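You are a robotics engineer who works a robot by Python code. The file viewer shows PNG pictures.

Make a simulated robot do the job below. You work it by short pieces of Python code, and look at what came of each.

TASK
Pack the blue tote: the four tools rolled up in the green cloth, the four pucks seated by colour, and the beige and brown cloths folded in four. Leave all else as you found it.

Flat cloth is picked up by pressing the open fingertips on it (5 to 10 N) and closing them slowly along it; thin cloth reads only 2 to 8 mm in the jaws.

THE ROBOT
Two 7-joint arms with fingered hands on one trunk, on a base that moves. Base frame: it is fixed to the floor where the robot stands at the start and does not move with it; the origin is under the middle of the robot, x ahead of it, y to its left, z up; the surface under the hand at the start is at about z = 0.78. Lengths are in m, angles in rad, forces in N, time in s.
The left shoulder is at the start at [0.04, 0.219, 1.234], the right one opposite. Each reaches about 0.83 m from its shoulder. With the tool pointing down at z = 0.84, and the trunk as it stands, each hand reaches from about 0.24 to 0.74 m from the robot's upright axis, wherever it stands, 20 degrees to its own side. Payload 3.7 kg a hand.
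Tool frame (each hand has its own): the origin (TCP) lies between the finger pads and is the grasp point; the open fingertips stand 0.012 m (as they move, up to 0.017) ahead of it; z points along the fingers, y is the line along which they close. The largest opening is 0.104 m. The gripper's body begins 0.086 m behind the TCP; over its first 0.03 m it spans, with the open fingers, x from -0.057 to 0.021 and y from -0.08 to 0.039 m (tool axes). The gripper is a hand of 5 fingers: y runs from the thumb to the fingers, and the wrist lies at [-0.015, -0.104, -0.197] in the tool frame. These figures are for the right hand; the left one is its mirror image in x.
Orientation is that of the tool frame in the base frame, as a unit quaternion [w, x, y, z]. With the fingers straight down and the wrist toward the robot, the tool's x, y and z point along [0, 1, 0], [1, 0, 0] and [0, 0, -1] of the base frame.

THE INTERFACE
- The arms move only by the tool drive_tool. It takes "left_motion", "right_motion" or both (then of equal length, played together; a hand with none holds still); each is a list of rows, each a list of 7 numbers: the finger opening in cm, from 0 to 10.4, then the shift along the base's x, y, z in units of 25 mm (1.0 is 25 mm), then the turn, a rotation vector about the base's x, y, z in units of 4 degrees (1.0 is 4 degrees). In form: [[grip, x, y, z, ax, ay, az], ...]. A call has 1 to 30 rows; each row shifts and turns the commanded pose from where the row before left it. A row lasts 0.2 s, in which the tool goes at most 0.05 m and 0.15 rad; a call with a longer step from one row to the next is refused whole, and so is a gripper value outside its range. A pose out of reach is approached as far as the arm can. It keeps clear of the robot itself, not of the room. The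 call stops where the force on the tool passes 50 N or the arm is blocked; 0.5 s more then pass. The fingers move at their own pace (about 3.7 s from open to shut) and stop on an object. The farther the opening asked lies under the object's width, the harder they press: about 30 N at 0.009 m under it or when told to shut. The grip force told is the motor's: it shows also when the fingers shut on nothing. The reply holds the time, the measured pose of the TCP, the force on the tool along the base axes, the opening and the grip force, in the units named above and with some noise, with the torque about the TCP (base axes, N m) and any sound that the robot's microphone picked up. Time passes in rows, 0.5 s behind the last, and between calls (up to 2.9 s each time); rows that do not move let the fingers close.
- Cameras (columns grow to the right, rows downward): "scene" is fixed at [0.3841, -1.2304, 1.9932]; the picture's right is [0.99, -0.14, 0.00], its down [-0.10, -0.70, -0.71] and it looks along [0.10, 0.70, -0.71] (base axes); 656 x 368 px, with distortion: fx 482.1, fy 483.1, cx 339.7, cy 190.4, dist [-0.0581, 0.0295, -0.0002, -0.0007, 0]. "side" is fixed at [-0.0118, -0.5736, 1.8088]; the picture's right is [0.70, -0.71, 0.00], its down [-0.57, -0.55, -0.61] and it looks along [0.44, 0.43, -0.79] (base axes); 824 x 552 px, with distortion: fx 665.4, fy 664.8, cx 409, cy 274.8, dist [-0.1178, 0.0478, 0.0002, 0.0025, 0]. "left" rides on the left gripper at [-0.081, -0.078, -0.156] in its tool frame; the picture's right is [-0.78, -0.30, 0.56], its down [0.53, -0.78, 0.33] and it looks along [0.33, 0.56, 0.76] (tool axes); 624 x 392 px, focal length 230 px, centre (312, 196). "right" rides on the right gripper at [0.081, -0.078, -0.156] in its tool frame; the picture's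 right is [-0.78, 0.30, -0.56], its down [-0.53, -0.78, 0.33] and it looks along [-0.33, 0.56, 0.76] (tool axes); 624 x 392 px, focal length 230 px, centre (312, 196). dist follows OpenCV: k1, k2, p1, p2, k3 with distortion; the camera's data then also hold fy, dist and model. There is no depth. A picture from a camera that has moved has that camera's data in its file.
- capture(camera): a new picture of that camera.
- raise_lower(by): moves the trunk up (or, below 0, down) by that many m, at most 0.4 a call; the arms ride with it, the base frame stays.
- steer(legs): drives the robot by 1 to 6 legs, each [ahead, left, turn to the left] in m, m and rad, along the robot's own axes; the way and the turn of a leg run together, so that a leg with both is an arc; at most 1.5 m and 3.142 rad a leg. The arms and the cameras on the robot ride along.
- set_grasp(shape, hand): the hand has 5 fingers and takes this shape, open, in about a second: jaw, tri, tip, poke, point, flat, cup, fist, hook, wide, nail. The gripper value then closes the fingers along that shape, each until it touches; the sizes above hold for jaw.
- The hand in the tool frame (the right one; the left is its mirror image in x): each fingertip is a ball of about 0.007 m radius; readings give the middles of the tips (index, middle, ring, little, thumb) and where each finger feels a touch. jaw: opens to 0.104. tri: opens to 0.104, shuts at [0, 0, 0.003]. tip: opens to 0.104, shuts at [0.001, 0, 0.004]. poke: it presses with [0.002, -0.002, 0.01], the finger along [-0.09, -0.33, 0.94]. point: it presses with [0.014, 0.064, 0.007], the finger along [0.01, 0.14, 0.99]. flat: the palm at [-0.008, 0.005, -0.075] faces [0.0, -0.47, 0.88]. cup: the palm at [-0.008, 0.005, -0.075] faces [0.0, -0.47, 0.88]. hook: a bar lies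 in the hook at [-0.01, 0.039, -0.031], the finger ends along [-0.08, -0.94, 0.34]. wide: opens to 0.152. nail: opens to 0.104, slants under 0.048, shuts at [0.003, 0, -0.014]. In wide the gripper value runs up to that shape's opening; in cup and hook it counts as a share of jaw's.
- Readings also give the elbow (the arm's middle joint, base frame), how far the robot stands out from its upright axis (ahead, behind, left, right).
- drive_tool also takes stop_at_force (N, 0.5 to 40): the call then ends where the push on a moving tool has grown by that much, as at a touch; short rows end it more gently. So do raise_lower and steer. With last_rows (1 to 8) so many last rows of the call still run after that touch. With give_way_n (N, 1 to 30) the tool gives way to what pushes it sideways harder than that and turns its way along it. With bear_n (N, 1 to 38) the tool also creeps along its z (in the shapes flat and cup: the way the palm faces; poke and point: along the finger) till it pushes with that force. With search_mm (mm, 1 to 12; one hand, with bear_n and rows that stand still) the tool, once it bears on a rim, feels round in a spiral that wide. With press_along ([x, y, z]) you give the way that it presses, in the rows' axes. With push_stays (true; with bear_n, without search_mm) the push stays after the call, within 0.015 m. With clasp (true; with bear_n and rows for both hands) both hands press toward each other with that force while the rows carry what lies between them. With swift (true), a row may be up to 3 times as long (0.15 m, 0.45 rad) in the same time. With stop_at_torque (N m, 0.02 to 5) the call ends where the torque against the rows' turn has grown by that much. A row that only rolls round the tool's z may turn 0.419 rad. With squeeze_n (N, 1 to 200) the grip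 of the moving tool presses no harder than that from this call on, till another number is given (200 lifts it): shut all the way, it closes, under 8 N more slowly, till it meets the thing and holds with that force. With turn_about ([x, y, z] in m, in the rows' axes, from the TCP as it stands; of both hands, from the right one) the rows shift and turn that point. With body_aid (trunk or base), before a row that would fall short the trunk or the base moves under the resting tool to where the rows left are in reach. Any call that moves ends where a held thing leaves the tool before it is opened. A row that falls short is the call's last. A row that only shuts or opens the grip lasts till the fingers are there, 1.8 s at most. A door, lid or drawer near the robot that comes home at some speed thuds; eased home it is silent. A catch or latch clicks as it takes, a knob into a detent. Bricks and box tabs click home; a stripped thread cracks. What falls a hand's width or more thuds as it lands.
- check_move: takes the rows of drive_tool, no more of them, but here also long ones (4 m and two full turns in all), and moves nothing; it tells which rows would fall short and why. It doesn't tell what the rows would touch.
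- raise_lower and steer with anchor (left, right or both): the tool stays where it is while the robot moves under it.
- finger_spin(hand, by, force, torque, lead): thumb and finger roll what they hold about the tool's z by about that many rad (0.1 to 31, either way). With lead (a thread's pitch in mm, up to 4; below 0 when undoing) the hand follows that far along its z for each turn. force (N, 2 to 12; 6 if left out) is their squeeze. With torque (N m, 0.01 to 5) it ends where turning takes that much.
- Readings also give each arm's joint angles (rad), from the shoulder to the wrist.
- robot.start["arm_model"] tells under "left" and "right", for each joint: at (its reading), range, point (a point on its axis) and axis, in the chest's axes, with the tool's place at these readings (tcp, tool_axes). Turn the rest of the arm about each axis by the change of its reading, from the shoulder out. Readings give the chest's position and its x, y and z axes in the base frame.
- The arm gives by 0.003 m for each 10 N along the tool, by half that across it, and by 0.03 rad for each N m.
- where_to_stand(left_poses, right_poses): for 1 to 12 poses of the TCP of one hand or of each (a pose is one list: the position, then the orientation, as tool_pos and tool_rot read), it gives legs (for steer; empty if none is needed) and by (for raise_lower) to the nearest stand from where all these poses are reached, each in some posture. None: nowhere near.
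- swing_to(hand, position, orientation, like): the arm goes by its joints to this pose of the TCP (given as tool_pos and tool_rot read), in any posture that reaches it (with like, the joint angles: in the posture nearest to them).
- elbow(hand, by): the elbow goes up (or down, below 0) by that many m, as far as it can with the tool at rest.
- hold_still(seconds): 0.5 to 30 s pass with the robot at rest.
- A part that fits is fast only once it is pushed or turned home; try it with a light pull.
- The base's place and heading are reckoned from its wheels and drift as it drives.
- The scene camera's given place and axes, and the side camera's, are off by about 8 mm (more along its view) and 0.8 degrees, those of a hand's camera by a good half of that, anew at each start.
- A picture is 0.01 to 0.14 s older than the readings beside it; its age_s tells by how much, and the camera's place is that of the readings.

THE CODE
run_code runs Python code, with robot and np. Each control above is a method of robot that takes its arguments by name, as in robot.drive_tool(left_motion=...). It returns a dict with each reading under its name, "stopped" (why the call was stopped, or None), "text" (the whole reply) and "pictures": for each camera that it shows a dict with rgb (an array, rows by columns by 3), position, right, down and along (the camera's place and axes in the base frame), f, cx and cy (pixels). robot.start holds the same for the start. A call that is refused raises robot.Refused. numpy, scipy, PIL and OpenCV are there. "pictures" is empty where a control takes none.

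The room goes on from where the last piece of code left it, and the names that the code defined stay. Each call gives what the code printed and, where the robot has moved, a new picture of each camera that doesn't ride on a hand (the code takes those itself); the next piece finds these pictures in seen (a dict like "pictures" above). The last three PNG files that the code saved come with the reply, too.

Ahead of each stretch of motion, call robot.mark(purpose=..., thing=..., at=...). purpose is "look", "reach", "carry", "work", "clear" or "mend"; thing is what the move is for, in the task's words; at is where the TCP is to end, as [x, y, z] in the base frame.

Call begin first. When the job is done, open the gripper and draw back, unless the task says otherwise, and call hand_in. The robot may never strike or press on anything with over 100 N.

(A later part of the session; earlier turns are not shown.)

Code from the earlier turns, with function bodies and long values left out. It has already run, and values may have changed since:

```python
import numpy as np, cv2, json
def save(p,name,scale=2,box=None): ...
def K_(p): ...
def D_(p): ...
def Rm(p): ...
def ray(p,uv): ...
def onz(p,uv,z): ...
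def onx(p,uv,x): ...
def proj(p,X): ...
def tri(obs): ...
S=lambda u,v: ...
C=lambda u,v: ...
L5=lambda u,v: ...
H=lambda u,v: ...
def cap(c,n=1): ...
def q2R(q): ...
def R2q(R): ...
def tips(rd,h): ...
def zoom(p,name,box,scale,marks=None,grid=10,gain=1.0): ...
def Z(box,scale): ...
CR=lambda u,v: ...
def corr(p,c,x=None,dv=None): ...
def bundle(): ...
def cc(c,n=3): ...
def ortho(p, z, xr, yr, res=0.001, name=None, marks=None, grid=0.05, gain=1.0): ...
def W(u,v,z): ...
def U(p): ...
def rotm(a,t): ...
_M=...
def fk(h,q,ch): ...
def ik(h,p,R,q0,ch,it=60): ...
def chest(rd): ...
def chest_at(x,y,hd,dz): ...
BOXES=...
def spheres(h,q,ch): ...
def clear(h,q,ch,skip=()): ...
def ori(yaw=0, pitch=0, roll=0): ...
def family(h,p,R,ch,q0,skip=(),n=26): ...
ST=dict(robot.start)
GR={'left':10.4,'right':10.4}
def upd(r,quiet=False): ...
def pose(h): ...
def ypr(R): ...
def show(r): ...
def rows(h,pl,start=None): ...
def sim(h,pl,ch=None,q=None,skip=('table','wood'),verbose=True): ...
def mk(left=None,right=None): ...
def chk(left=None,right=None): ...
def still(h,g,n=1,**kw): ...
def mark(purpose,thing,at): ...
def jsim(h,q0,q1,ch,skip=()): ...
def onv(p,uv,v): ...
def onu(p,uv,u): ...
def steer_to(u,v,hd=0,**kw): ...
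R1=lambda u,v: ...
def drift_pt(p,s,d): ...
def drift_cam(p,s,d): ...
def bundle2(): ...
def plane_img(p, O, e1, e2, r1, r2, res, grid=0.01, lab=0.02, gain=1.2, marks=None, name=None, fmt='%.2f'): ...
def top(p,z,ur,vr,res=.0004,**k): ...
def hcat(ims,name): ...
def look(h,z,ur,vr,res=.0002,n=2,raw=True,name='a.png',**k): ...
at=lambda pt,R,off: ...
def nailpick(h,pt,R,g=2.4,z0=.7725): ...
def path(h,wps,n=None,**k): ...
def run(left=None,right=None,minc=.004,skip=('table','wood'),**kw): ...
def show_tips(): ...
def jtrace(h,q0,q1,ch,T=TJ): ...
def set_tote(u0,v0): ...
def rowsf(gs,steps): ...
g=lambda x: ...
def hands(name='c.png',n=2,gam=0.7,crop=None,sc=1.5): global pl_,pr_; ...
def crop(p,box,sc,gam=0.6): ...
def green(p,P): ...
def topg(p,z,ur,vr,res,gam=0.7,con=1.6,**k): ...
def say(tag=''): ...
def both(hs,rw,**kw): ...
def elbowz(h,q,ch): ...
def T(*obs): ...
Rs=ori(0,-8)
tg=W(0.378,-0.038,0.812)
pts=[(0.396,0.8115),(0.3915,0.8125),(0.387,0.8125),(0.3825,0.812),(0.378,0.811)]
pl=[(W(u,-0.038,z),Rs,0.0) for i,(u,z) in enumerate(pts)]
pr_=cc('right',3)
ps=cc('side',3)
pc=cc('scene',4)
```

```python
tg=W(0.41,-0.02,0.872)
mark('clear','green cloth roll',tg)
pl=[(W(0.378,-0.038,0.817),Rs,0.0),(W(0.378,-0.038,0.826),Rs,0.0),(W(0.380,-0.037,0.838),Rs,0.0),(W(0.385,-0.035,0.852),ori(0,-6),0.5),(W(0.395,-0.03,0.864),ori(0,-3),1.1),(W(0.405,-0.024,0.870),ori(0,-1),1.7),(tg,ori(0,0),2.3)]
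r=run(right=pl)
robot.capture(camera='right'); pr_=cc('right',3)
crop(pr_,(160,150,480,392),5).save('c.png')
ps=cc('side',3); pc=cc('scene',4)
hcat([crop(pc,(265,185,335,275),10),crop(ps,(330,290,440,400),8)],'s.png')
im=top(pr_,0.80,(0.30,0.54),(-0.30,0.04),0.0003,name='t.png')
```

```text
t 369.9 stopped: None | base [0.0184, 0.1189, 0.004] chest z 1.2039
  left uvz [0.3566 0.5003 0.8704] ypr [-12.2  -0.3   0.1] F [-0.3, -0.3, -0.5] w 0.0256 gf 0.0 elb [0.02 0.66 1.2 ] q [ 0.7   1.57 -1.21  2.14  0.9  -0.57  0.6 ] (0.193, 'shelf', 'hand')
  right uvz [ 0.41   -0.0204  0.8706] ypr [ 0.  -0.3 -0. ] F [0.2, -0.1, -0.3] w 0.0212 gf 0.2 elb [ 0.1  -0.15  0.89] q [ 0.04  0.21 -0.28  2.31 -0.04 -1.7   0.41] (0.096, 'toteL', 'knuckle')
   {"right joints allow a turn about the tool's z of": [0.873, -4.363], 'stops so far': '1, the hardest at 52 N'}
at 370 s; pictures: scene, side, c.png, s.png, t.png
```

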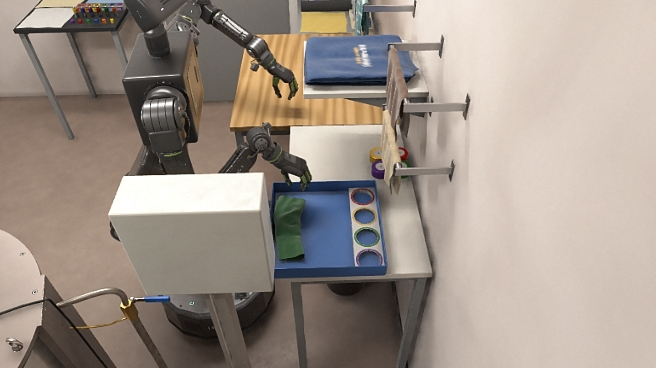

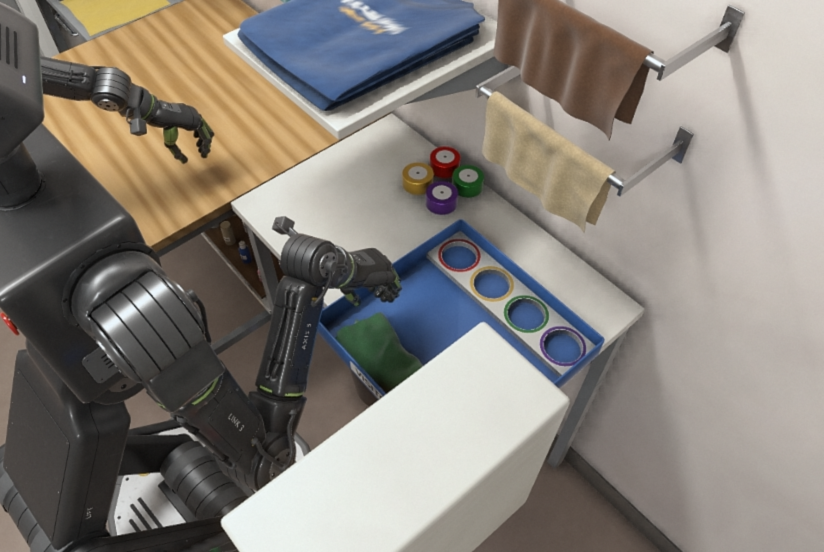

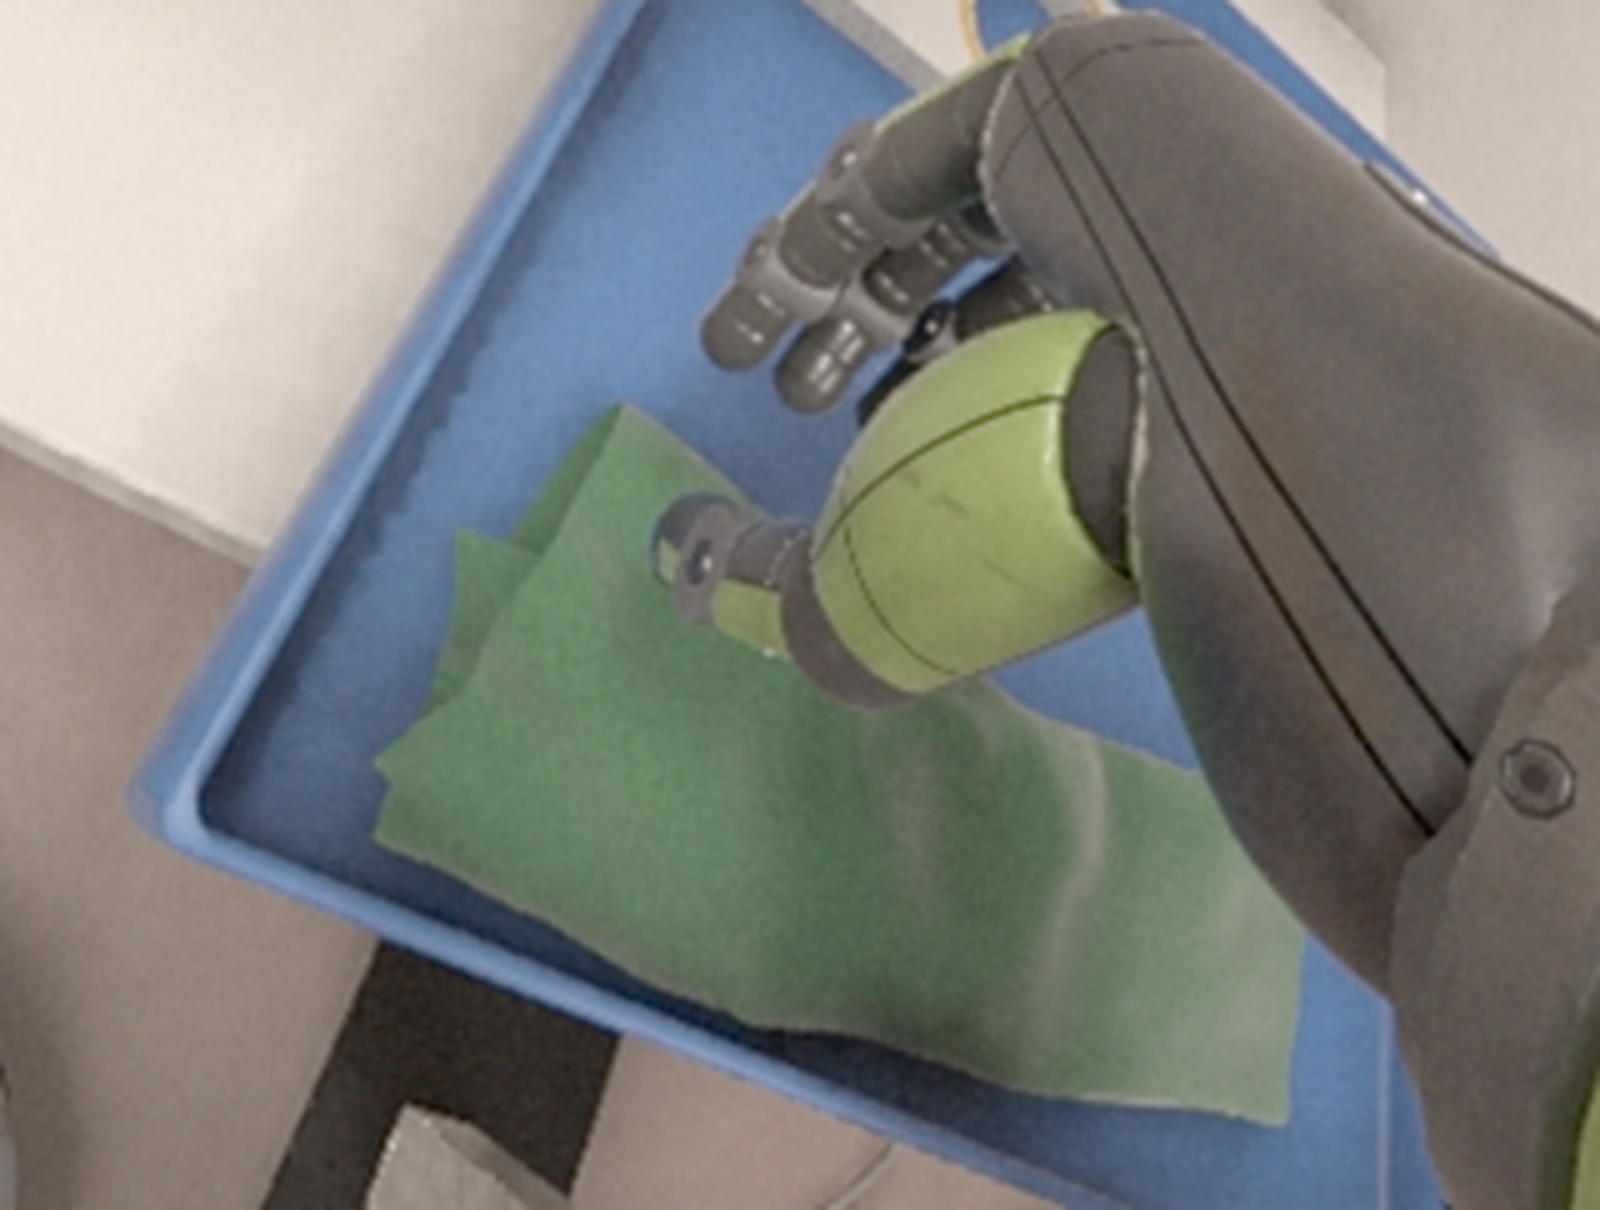

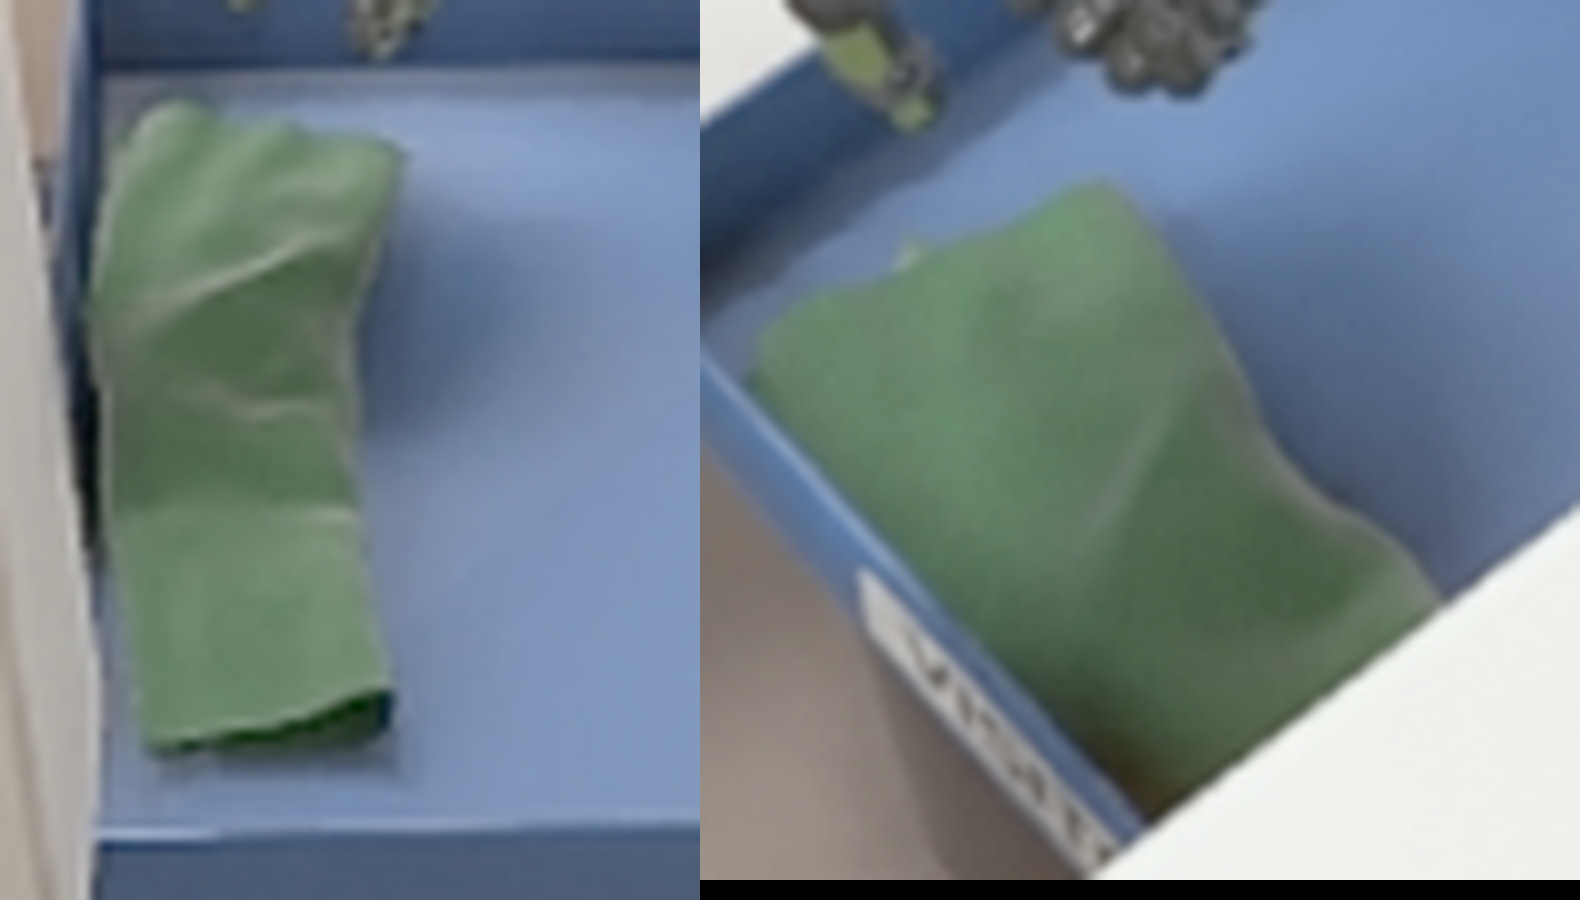

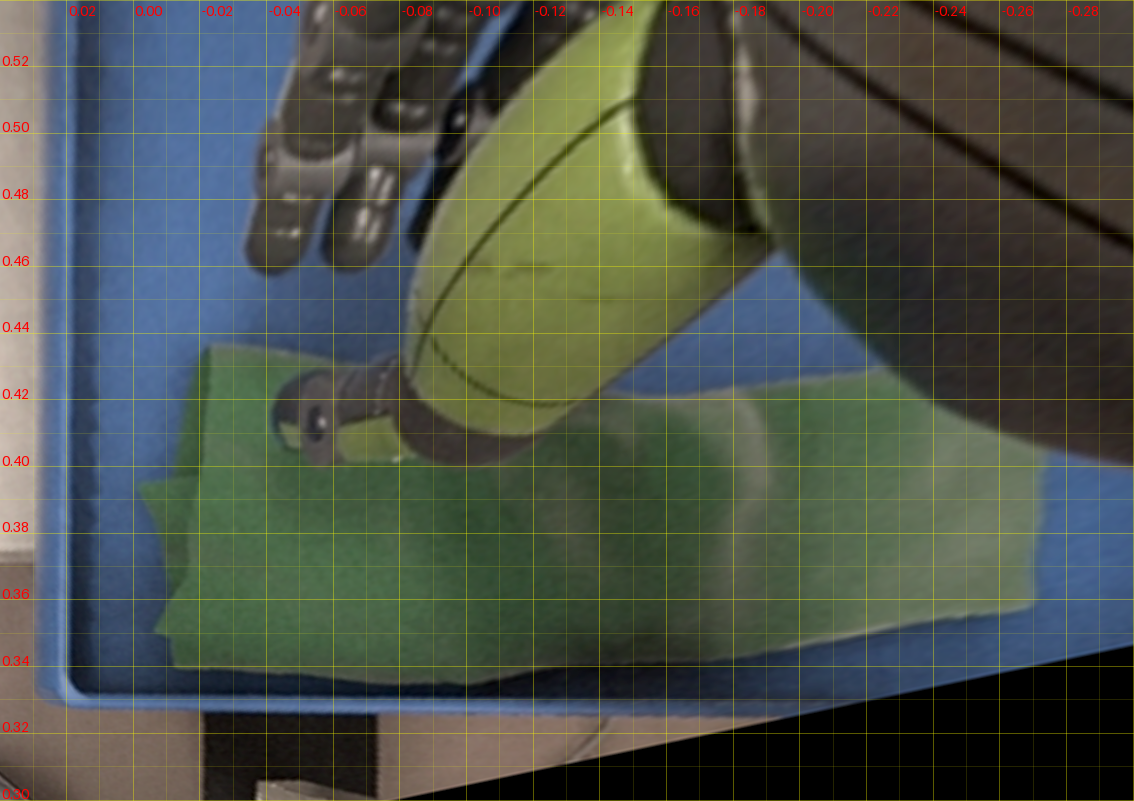

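```python
PK={'purple':(0.716,0.1185),'yellow':(0.716,0.194),'green':(0.793,0.1186),'red':(0.795,0.194)}
HO={'red':(0.635,-0.015),'yellow':(0.635,-0.103),'green':(0.635,-0.192),'purple':(0.635,-0.282)}
sk=('table','wood','toteN','toteL','toteF','toteR')
def best(h,p,R,ch,q0):
    out=family(h,p,R,ch,q0,skip=sk)
    if not out: return None
    rg=_M[h]['rg']
    return out
def summ(out,h):
    if not out: return 'unreach'
    rg=_M[h]['rg']
    ok=[o for o in out if o[2][0]>0.02]
    lo=min(out,key=lambda o:o[0][2]); 
    m=lambda q: min((q-rg[:,0]).min(),(rg[:,1]-q).min())
    if not ok: b=max(out,key=lambda o:o[2][0]); return 'noclear %s'%(b[2],)
    b=max(ok,key=lambda o:min(m(o[1]),0.4)+min(o[2][0],0.06)*5)
    return 'n%d/%d elb%s q%s m%.2f %s'%(len(ok),len(out),U(b[0]).round(2),b[1].round(2),m(b[1]),b[2])
qr=np.array(ST['right_joint angles']); ql=np.array(ST['left_joint angles'])
for (bu,bv,dz) in [(0.17,0.12,-0.03),(0.17,0.06,-0.03)]:
    b=W(bu,bv,0); ch=chest_at(b[0],b[1],0.004,dz); print('base',bu,bv,dz)
    for h,nm,uv,z,R in [('right','pick purple',PK['purple'],0.812,ori(-45)),('right','seat purple',HO['purple'],0.825,ori(-45)),
        ('right','pick green',PK['green'],0.812,ori(-70,0,20)),('right','seat green',HO['green'],0.825,ori(-55,0,20)),
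        ('right','pick yellow',PK['yellow'],0.812,ori(-20)),('right','seat yellow',HO['yellow'],0.825,ori(-45)),
        ('right','pick red',PK['red'],0.812,ori(-70,0,25)),('right','seat red',HO['red'],0.825,ori(-45,0,25)),
        ('left','pick yellow',PK['yellow'],0.812,ori(-45)),('left','seat yellow',HO['yellow'],0.825,ori(-50)),
        ('left','pick red',PK['red'],0.812,ori(70,0,-20)),('left','seat red',HO['red'],0.825,ori(45,0,-20)),
        ('left','pick red2',PK['red'],0.812,ori(-90,0,28)),('left','seat red2',HO['red'],0.825,ori(-50,0,28))]:
        print('  ',h,nm,summ(best(h,W(*uv,z),R,ch,qr if h=='right' else ql),h))
```

```text
base 0.17 0.12 -0.03
   right pick purple n14/22 elb[ 0.42 -0.02  0.97] q[ 0.65 -0.14 -0.69  1.19 -0.34 -1.74  1.45] m0.26 (0.054, 'brk1', 'wrist')
   right seat purple n8/31 elb[ 0.31 -0.1   0.9 ] q[ 0.21  0.02  0.49  1.88 -0.29 -1.46  0.29] m0.42 (0.024, 'beige', 'cam')
   right pick green noclear (0.012, 'wall', 'cam')
   right seat green n8/28 elb[ 0.24 -0.12  0.89] q[-0.03  0.08  0.22  2.06 -0.19 -1.38  0.94] m0.46 (0.04, 'beige', 'cam')
   right pick yellow n13/20 elb[ 0.47 -0.04  1.01] q[ 0.9  -0.04 -1.19  1.16  0.16 -1.54  1.48] m0.36 (0.062, 'brk1', 'fore')
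   right seat yellow n17/27 elb[ 0.46 -0.3   1.14] q[ 1.29  0.82 -1.86  1.95  0.64 -1.56  2.2 ] m0.45 (0.025, 'beige', 'cam')
   right pick red noclear (0.001, 'shelf', 'upper')
   right seat red n14/23 elb[ 0.24 -0.12  0.89] q[-0.01  0.11 -0.3   2.06 -0.36 -1.41  1.29] m0.45 (0.073, 'beige', 'cam')
   left pick yellow n15/25 elb[0.38 0.36 0.95] q[ 0.56  0.02 -0.36  1.33  0.52 -1.28 -0.5 ] m0.42 (0.052, 'wall', 'knuckle')
   left seat yellow n5/11 elb[0.44 0.24 1.03] q[ 0.91 -0.32 -1.27  0.99  0.6  -0.97  0.29] m0.08 (0.035, 'beige', 'wrist')
   left pick red noclear (0.008, 'brk1b', 'wrist')
   left seat red n7/12 elb[0.43 0.25 1.01] q[ 0.86 -0.28 -1.46  1.2   0.1  -1.69  2.21] m0.12 (0.052, 'beige', 'cam')
   left pick red2 noclear (0.014, 'wall', 'knuckle')
   left seat red2 n10/17 elb[0.43 0.3  1.  ] q[ 0.83 -0.14 -1.41  1.38  0.1  -1.26  0.39] m0.26 (0.064, 'shelf', 'upper')
base 0.17 0.06 -0.03
   right pick purple n12/19 elb[ 0.48 -0.07  1.04] q[ 0.98 -0.14 -1.25  0.95  0.25 -1.71  1.84] m0.26 (0.047, 'brk1', 'fore')
   right seat purple n6/29 elb[ 0.29 -0.16  0.89] q[ 0.14  0.02  0.29  1.94 -0.35 -1.53  0.49] m0.42 (0.024, 'beige', 'cam')
   right pick green noclear (0.013, 'wall', 'cam')
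   right seat green n6/27 elb[ 0.24 -0.19  0.89] q[-0.03  0.11  0.    2.07 -0.31 -1.45  1.13] m0.44 (0.038, 'switch', 'upper')
   right pick yellow n10/15 elb[ 0.46 -0.04  1.03] q[ 0.91 -0.26 -1.13  0.88  0.07 -1.47  1.46] m0.14 (0.061, 'brk1', 'fore')
   right seat yellow n14/26 elb[ 0.51 -0.3   1.16] q[ 1.42  0.6  -2.01  1.89  0.78 -1.57  2.37] m0.44 (0.025, 'beige', 'cam')
   right pick red unreach
   right seat red n14/22 elb[ 0.26 -0.15  0.89] q[ 0.04  0.01 -0.44  1.99 -0.49 -1.45  1.37] m0.41 (0.073, 'beige', 'cam')
   left pick yellow n15/28 elb[0.37 0.31 0.94] q[ 0.53  0.05 -0.2   1.36  0.55 -1.36 -0.65] m0.45 (0.052, 'wall', 'knuckle')
   left seat yellow n8/17 elb[0.44 0.25 1.01] q[ 0.89 -0.12 -1.27  1.24  0.63 -1.03  0.31] m0.29 (0.035, 'beige', 'wrist')
   left pick red noclear (0.01, 'wall', 'cam')
   left seat red n10/19 elb[0.4  0.24 0.97] q[ 0.68 -0.13 -1.25  1.44 -0.12 -1.73  2.  ] m0.28 (0.052, 'beige', 'cam')
   left pick red2 noclear (0.014, 'wall', 'knuckle')
   left seat red2 n12/21 elb[0.4  0.29 0.97] q[ 0.71  0.02 -1.27  1.58  0.06 -1.28  0.25] m0.42 (0.085, 'beige', 'hand')
at 370 s; pictures: none, as the robot has not moved
```

```python
mark('reach','purple puck',W(0.57,-0.02,0.87))
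r=upd(robot.set_grasp(shape='tri',hand='right')); GR['right']=10.4
print(np.round(ST['right_fingertips'],4))
# check the ride forward
for bu in (0.05,0.10,0.15,0.17):
    b=W(bu,0.12,0); ch=chest_at(b[0],b[1],0.004,ST['chest position'][2]-1.2336)
    print(bu,[clear(h,ST[h+'_joint angles'],ch) for h in ('left','right')])
print(U([*ST['robot x, y, heading'][:2],0]))
```

```text
t 370.8 stopped: None | base [0.0184, 0.1189, 0.004] chest z 1.2039
  left uvz [0.3567 0.5005 0.8703] ypr [-12.2  -0.3   0.1] F [-0.2, 0.0, -0.3] w 0.0256 gf 0.1 elb [0.02 0.66 1.2 ] q [ 0.7   1.57 -1.21  2.14  0.9  -0.57  0.6 ] (0.193, 'shelf', 'hand')
  right uvz [ 0.4098 -0.0206  0.8704] ypr [ 0.  -0.3 -0. ] F [0.0, 0.1, -0.1] w 0.0972 gf 0.1 elb [ 0.1  -0.15  0.89] q [ 0.04  0.21 -0.28  2.31 -0.04 -1.7   0.41] (0.096, 'toteL', 'knuckle')
   {'stops so far': '1, the hardest at 52 N'}
[[ 0.0084  0.0578  0.0026]
 [-0.0089  0.0582  0.0041]
 [-0.0254 -0.0089 -0.0517]
 [-0.0367 -0.0092 -0.0576]
 [ 0.0006 -0.0585  0.002 ]]
0.05 [(0.138, 'wood', 'knuckle'), (0.097, 'toteL', 'knuckle')]
0.1 [(0.122, 'shelf', 'cam'), (0.067, 'toteN', 'elbow')]
0.15 [(0.098, 'shelf', 'cam'), (0.041, 'toteN', 'elbow')]
0.17 [(0.093, 'shelf', 'cam'), (0.032, 'toteN', 'upper')]
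[0.0094 0.1199 0.    ]
at 371 s; pictures: scene, side
```

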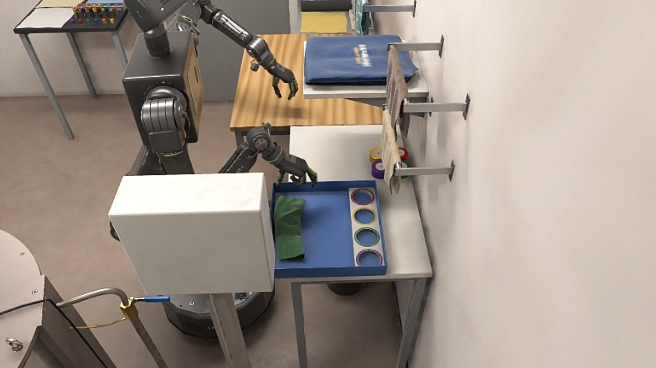

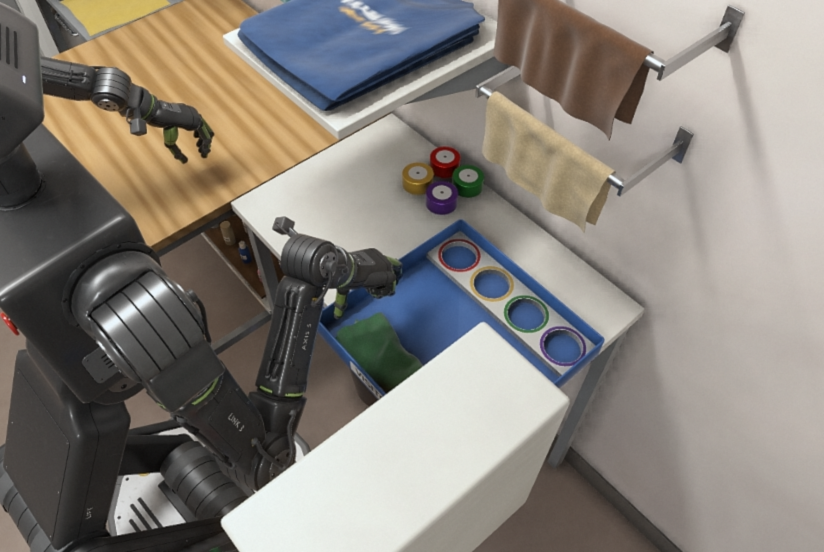

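```python
def seq(h,wps,ch,q,p,R,verbose=True):
    for nm,w in wps:
        pl=path(h,w,start=(p,R)); print(nm,end=':'); q=sim(h,pl,ch=ch,q=q,skip=('wood',)); p,R=pl[-1][:2]
    return q
Rp=ori(-45); Rg=ori(-70,0,24); Rg2=ori(-55,0,24)
for (bu,bv,dz) in [(0.17,0.12,-0.03),(0.17,0.12,0.0),(0.15,0.12,-0.03)]:
    b=W(bu,bv,0); ch=chest_at(b[0],b[1],0.004,dz); print('base',bu,bv,dz)
    q=np.array(ST['right_joint angles']); p,R,_,_=fk('right',q,ch)
    wps=[('to purple',[(W(0.68,0.09,0.865),Rp,7.8),(W(*PK['purple'],0.845),Rp,7.8),(W(*PK['purple'],0.812),Rp,7.8)]),
     ('carry',[(W(0.705,0.11,0.845),Rp,6),(W(0.62,0.06,0.878),Rp,6),(W(0.60,-0.05,0.875),Rp,6),(W(0.61,-0.2,0.865),Rp,6),(W(0.63,-0.278,0.85),Rp,6)]),
     ('seat',[(W(*HO['purple'],0.822),Rp,6)]),
     ('to green',[(W(0.63,-0.27,0.855),Rp,6),(W(0.60,-0.15,0.865),ori(-55,0,10),6),(W(0.63,0.04,0.865),ori(-65,0,20),6),(W(0.77,0.115,0.85),Rg,6),(W(*PK['green'],0.812),Rg,6)]),
     ('carry',[(W(0.76,0.11,0.845),Rg,6),(W(0.64,0.06,0.878),Rg,6),(W(0.61,-0.05,0.875),Rg2,6),(W(0.63,-0.185,0.85),Rg2,6)]),
     ('seat',[(W(*HO['green'],0.822),Rg2,6)]),
     ('to yellow',[(W(0.63,-0.18,0.855),Rg2,6),(W(0.62,0.04,0.865),ori(-40),6),(W(0.71,0.185,0.85),ori(-35),6),(W(*PK['yellow'],0.812),ori(-35),6)]),
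     ('carry',[(W(0.70,0.18,0.845),ori(-35),6),(W(0.62,0.06,0.878),Rp,6),(W(0.61,-0.03,0.875),Rp,6),(W(0.63,-0.1,0.85),Rp,6)]),
     ('seat',[(W(*HO['yellow'],0.822),Rp,6)])]
    seq('right',wps,ch,q,p,R)
```

```text
base 0.17 0.12 -0.03
to purple: sim right 11 rows worst (0.001, 'brk1', 'wrist', 6) ikerr 0.0001 elbow [0.39 0.03 0.96] q [ 0.54 -0.32 -0.39  1.19 -0.68 -1.63  1.25]
carry: sim right 18 rows worst (0.006, 'brk1', 'wrist', 3) ikerr 0.0002 elbow [ 0.29 -0.19  0.91] q [ 0.11  0.31  0.27  1.95 -0.09 -1.61  0.6 ]
seat: sim right 2 rows worst (0.019, 'beige', 'cam', 0) ikerr 0.0000 elbow [ 0.28 -0.19  0.91] q [ 0.09  0.3   0.26  1.88 -0.1  -1.51  0.62]
to green: sim right 20 rows worst (0.015, 'beige', 'cam', 2) ikerr 0.0001 elbow [0.41 0.04 0.99] q [ 0.67 -0.36 -0.27  0.9  -0.82 -1.4   1.91]
carry: sim right 16 rows worst (0.022, 'brk1', 'cam', 7) ikerr 0.0001 elbow [ 0.23 -0.17  0.9 ] q [-0.08  0.23  0.15  2.15 -0.09 -1.42  1.12]
seat: sim right 2 rows worst (0.028, 'toteN', 'elbow', 1) ikerr 0.0000 elbow [ 0.22 -0.17  0.9 ] q [-0.1   0.23  0.15  2.06 -0.09 -1.32  1.13]
to yellow: sim right 17 rows worst (0.012, 'toteN', 'upper', 7) ikerr 0.0001 elbow [0.41 0.04 0.98] q [ 0.65 -0.37 -0.55  1.   -0.55 -1.57  1.3 ]
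carry: sim right 13 rows worst (0.012, 'toteN', 'upper', 9) ikerr 0.0002 elbow [ 0.31 -0.11  0.9 ] q [ 0.18  0.09 -0.18  2.01 -0.44 -1.81  0.86]
seat: sim right 2 rows worst (0.013, 'toteN', 'upper', 0) ikerr 0.0000 elbow [ 0.3  -0.12  0.9 ] q [ 0.15  0.1  -0.17  1.94 -0.43 -1.71  0.9 ]
base 0.17 0.12 0.0
to purple: sim right 11 rows worst (-0.002, 'brk1', 'wrist', 6) ikerr 0.0001 elbow [0.38 0.02 0.99] q [ 0.53 -0.32 -0.38  1.11 -0.69 -1.56  1.3 ]
carry: sim right 18 rows worst (0.005, 'brk1', 'wrist', 3) ikerr 0.0000 elbow [ 0.27 -0.2   0.94] q [ 0.06  0.33  0.23  1.9  -0.08 -1.52  0.67]
seat: sim right 2 rows worst (0.019, 'beige', 'cam', 0) ikerr 0.0000 elbow [ 0.27 -0.2   0.94] q [ 0.05  0.32  0.22  1.81 -0.09 -1.42  0.68]
to green: sim right 20 rows worst (0.015, 'beige', 'cam', 2) ikerr 0.0001 elbow [0.42 0.04 1.02] q [ 0.67 -0.37 -0.26  0.78 -0.84 -1.32  1.99]
carry: sim right 16 rows worst (0.022, 'brk1', 'cam', 7) ikerr 0.0001 elbow [ 0.22 -0.18  0.93] q [-0.12  0.25  0.11  2.08 -0.1  -1.32  1.18]
seat: sim right 2 rows worst (0.048, 'switch', 'elbow', 1) ikerr 0.0000 elbow [ 0.21 -0.18  0.93] q [-0.13  0.25  0.11  1.99 -0.11 -1.22  1.19]
to yellow: sim right 17 rows worst (0.026, 'shelf', 'wrist', 8) ikerr 0.0001 elbow [0.4  0.04 1.01] q [ 0.64 -0.37 -0.56  0.91 -0.56 -1.49  1.36]
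carry: sim right 13 rows worst (0.013, 'shelf', 'wrist', 6) ikerr 0.0001 elbow [ 0.3  -0.14  0.93] q [ 0.16  0.18 -0.25  1.96 -0.36 -1.75  1.  ]
seat: sim right 2 rows worst (0.02, 'beige', 'cam', 0) ikerr 0.0000 elbow [ 0.29 -0.14  0.93] q [ 0.13  0.19 -0.25  1.88 -0.36 -1.66  1.04]
base 0.15 0.12 -0.03
to purple: sim right 11 rows worst (0.001, 'brk1', 'wrist', 6) ikerr 0.0001 elbow [0.38 0.03 0.97] q [ 0.61 -0.33 -0.36  1.09 -0.66 -1.59  1.27]
carry: sim right 18 rows worst (0.006, 'brk1', 'wrist', 3) ikerr 0.0002 elbow [ 0.29 -0.19  0.91] q [ 0.17  0.32  0.24  1.88 -0.11 -1.6   0.6 ]
seat: sim right 2 rows worst (0.019, 'beige', 'cam', 0) ikerr 0.0000 elbow [ 0.28 -0.19  0.91] q [ 0.15  0.3   0.24  1.8  -0.11 -1.5   0.62]
to green: sim right 20 rows worst (0.015, 'beige', 'cam', 2) ikerr 0.0001 elbow [0.41 0.04 1.01] q [ 0.76 -0.37 -0.25  0.75 -0.81 -1.35  1.96]
carry: sim right 16 rows worst (0.022, 'brk1', 'cam', 7) ikerr 0.0001 elbow [ 0.23 -0.16  0.9 ] q [-0.01  0.21  0.15  2.08 -0.1  -1.42  1.09]
seat: sim right 2 rows worst (0.027, 'toteN', 'elbow', 1) ikerr 0.0000 elbow [ 0.22 -0.16  0.89] q [-0.03  0.21  0.15  2.   -0.11 -1.31  1.1 ]
to yellow: sim right 17 rows worst (0.018, 'toteN', 'upper', 7) ikerr 0.0001 elbow [0.4  0.05 1.  ] q [ 0.73 -0.37 -0.55  0.88 -0.51 -1.52  1.33]
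carry: sim right 13 rows worst (0.013, 'shelf', 'wrist', 6) ikerr 0.0001 elbow [ 0.3  -0.12  0.9 ] q [ 0.24  0.13 -0.2   1.94 -0.39 -1.8   0.9 ]
seat: sim right 2 rows worst (0.019, 'toteN', 'upper', 0) ikerr 0.0000 elbow [ 0.3  -0.13  0.9 ] q [ 0.21  0.13 -0.2   1.87 -0.39 -1.71  0.94]
at 371 s; pictures: none, as the robot has not moved
```

```python
mark('reach','purple puck',W(0.565,-0.02,0.90))
r=upd(robot.raise_lower(by=0.029))
r=steer_to(0.165,0.12)
print(U([*ST['robot x, y, heading'][:2],0]))
robot.capture(camera='right'); hands('c.png',3)
```

```text
t 372.1 stopped: None | base [0.0184, 0.1189, 0.004] chest z 1.2326
  left uvz [0.3568 0.5005 0.8977] ypr [-12.2  -0.4   0. ] F [-0.1, -0.3, -0.2] w 0.0256 gf 0.0 elb [0.02 0.66 1.22] q [ 0.77  1.57 -1.28  2.14  0.9  -0.57  0.6 ] (0.177, 'shelf', 'hand')
  right uvz [ 0.4098 -0.0204  0.8985] ypr [ 0.  -0.4 -0.1] F [0.1, -0.1, 0.0] w 0.0972 gf 0.0 elb [ 0.1  -0.16  0.92] q [ 0.04  0.22 -0.29  2.31 -0.03 -1.7   0.42] (0.109, 'wbox', 'upper')
   {'stops so far': '1, the hardest at 52 N'}
t 374.2 stopped: None | base [0.176, 0.1063, -0.003] chest z 1.2325
  left uvz [0.5185 0.4991 0.8977] ypr [-12.3  -0.4   0. ] F [-0.2, -0.2, -0.4] w 0.0256 gf 0.1 elb [0.18 0.66 1.22] q [ 0.77  1.57 -1.28  2.14  0.9  -0.57  0.6 ] (0.068, 'shelf', 'cam')
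  right uvz [ 0.5707 -0.0221  0.8985] ypr [-0.2 -0.4  0.1] F [0.1, 0.1, -0.1] w 0.0972 gf 0.0 elb [ 0.26 -0.16  0.92] q [ 0.04  0.22 -0.29  2.31 -0.03 -1.7   0.42] (0.057, 'toteN', 'upper')
   {'stops so far': '1, the hardest at 52 N'}
[0.1675 0.1192 0.    ]
at 375 s; pictures: scene, side, c.png
```

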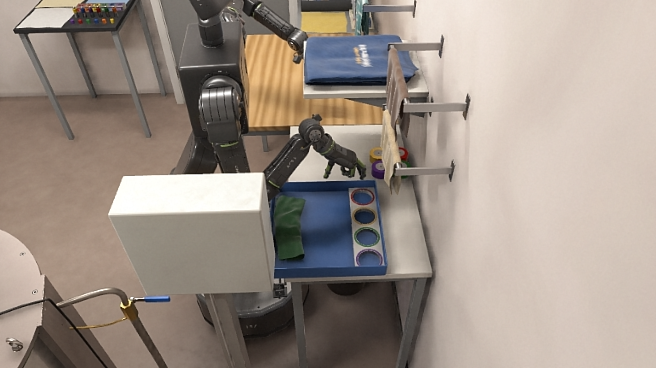

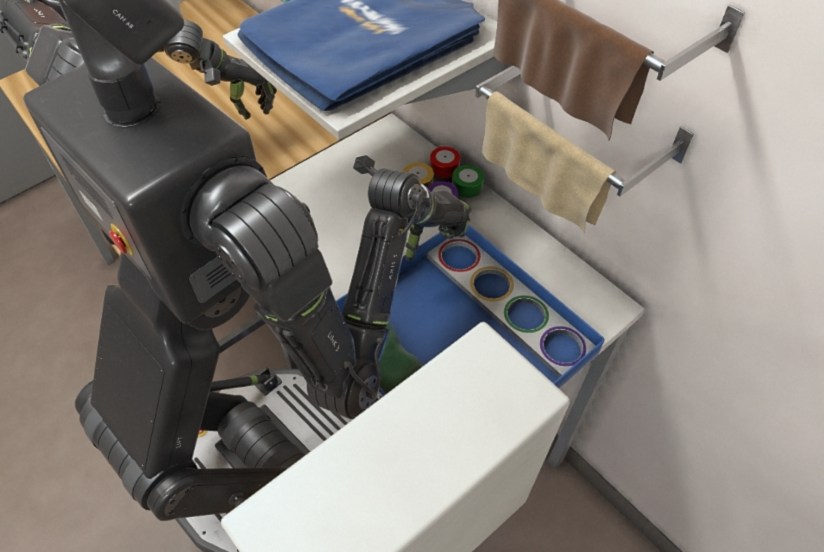

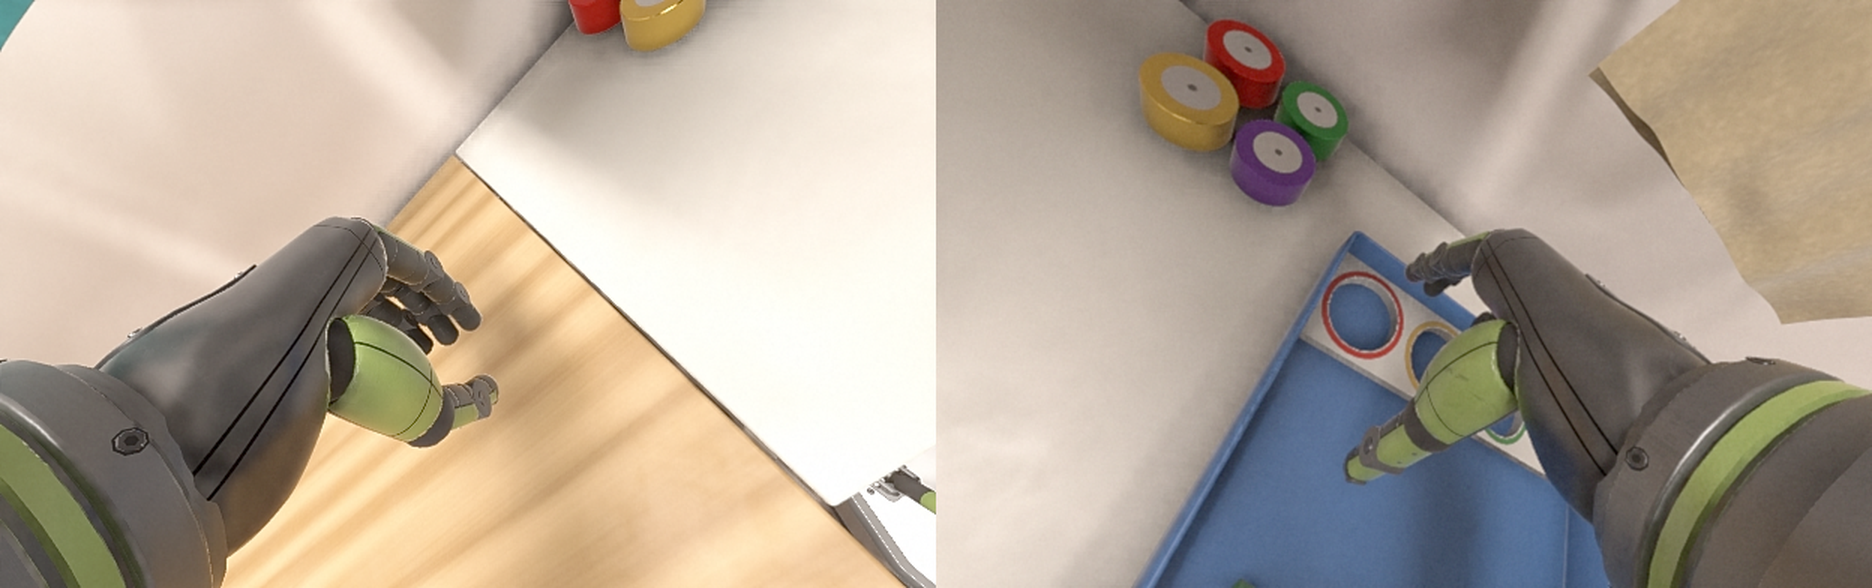

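```python
pA=pr_
def onzp(p,uv,z):
    o,d=ray(p,uv); return U(o+d*(z-o[2])/d[2])
def dot(p,uv,r=3):
    A=np.asarray(p['rgb']).astype(float).mean(2); x,y=int(round(uv[0])),int(round(uv[1]))
    S=cv2.GaussianBlur(A,(0,0),1.0)-cv2.GaussianBlur(A,(0,0),3.0)
    w=S[y-r:y+r+1,x-r:x+r+1]; j,i=np.unravel_index(w.argmin(),w.shape); x+=i-r; y+=j-r
    w=np.maximum(-S[y-3:y+4,x-3:x+4],0)**2; yy,xx=np.mgrid[-3:4,-3:4]
    return (x+(w*xx).sum()/w.sum(), y+(w*yy).sum()/w.sum())
dA={k:dot(pA,((x-936)/1.5,y/1.5)) for k,(x,y) in {'yellow':(1192,87),'red':(1247,49),'green':(1317,110),'purple':(1278,152)}.items()}
for k,v in dA.items(): print(k,np.round(v,1),onzp(pA,v,0.815).round(4))
top(pA,0.815,(0.66,0.86),(0.06,0.26),0.0002,name='t.png')
top(pA,0.800,(0.57,0.71),(-0.16,0.06),0.0002,name='t2.png')
```

```text
yellow [170.4  57.9] [0.7152 0.1851 0.815 ]
red [207.7  32.6] [0.7927 0.1843 0.815 ]
green [254.2  72.7] [0.7898 0.1095 0.815 ]
purple [227.9 101.1] [0.7148 0.1099 0.815 ]
at 375 s; pictures: t.png, t2.png
```

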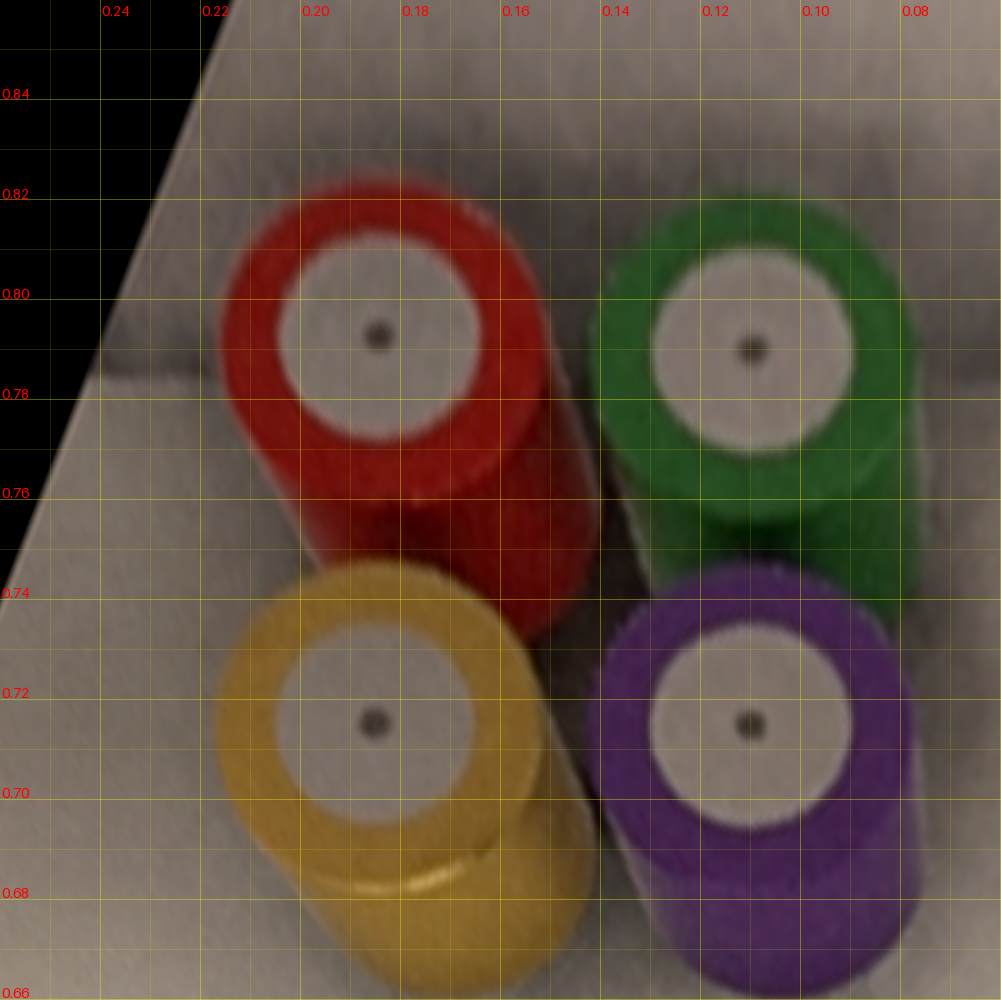

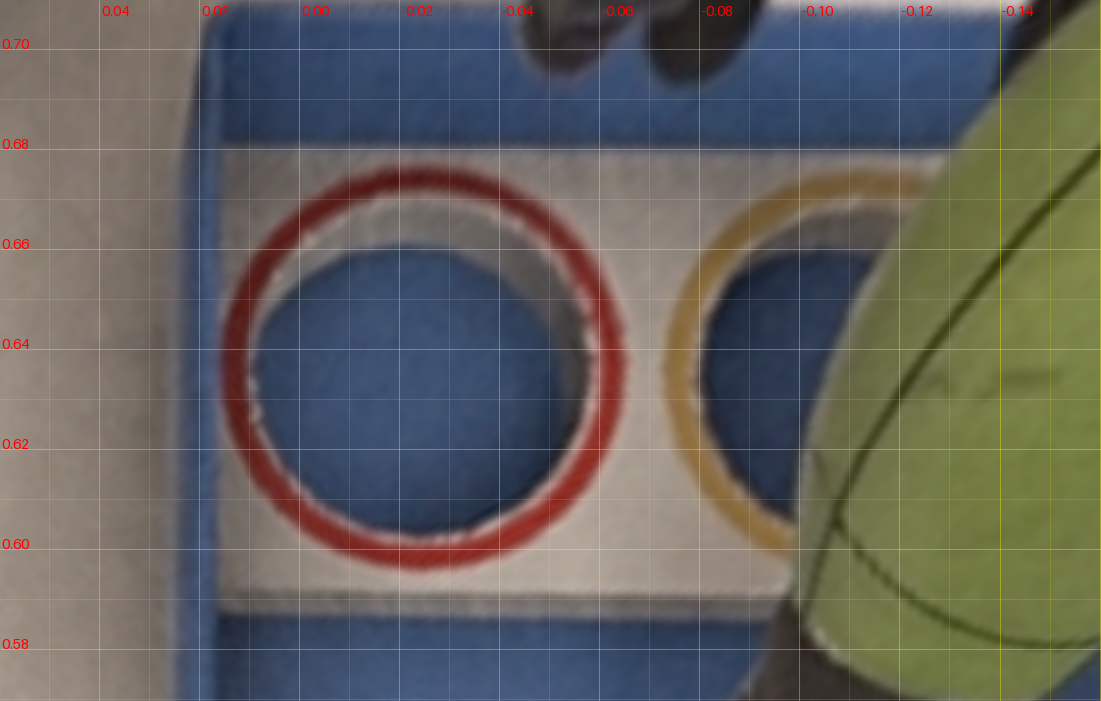

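```python
for k in list(BOXES):
    lo,hi=BOXES[k]; BOXES[k]=((lo[0]-.001,lo[1]-.008,lo[2]),(hi[0]-.001,hi[1]-.008,hi[2]))
PK={k:onzp(pA,v,0.815)[:2] for k,v in dA.items()}
Rp=ori(-45)
tg=W(*PK['purple'],0.838)
mark('reach','purple puck',tg)
pl=path('right',[(W(0.59,0.04,0.868),ori(-18),8.5),(W(0.645,0.095,0.848),ori(-36),7.8),(tg,Rp,7.8)],v=0.028,w=0.1)
chk(right=pl)
r=run(right=pl,squeeze_n=12)
robot.capture(camera='right'); pr_=cc('right',3); pB=pr_
crop(pr_,(60,40,460,340),4).save('c.png')
```

```text
sim right 12 rows worst (0.027, 'brk1', 'wrist', 9) ikerr 0.0001 elbow [0.38 0.03 0.99] q [ 0.53 -0.32 -0.36  1.2  -0.7  -1.61  1.23]
 check: ['every row is in reach']
t 378.5 stopped: None | base [0.1759, 0.1064, -0.003] chest z 1.2322
  left uvz [0.517  0.4993 0.8985] ypr [-12.3  -0.3   0.1] F [-0.2, 0.0, -0.1] w 0.0256 gf 0.0 elb [0.18 0.66 1.22] q [ 0.78  1.57 -1.28  2.14  0.89 -0.57  0.61] (0.07, 'shelf', 'cam')
  right uvz [0.714  0.1099 0.838 ] ypr [-45.    0.1  -0.4] F [0.3, -0.2, 0.1] w 0.0788 gf 0.1 elb [ 0.43 -0.05  1.  ] q [ 0.7  -0.06 -0.82  1.22 -0.2  -1.77  1.53] (0.035, 'brk1', 'wrist')
   {"right joints allow a turn about the tool's z of": [0.698, -2.967], 'stops so far': '1, the hardest at 52 N'}
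at 379 s; pictures: scene, side, c.png
```

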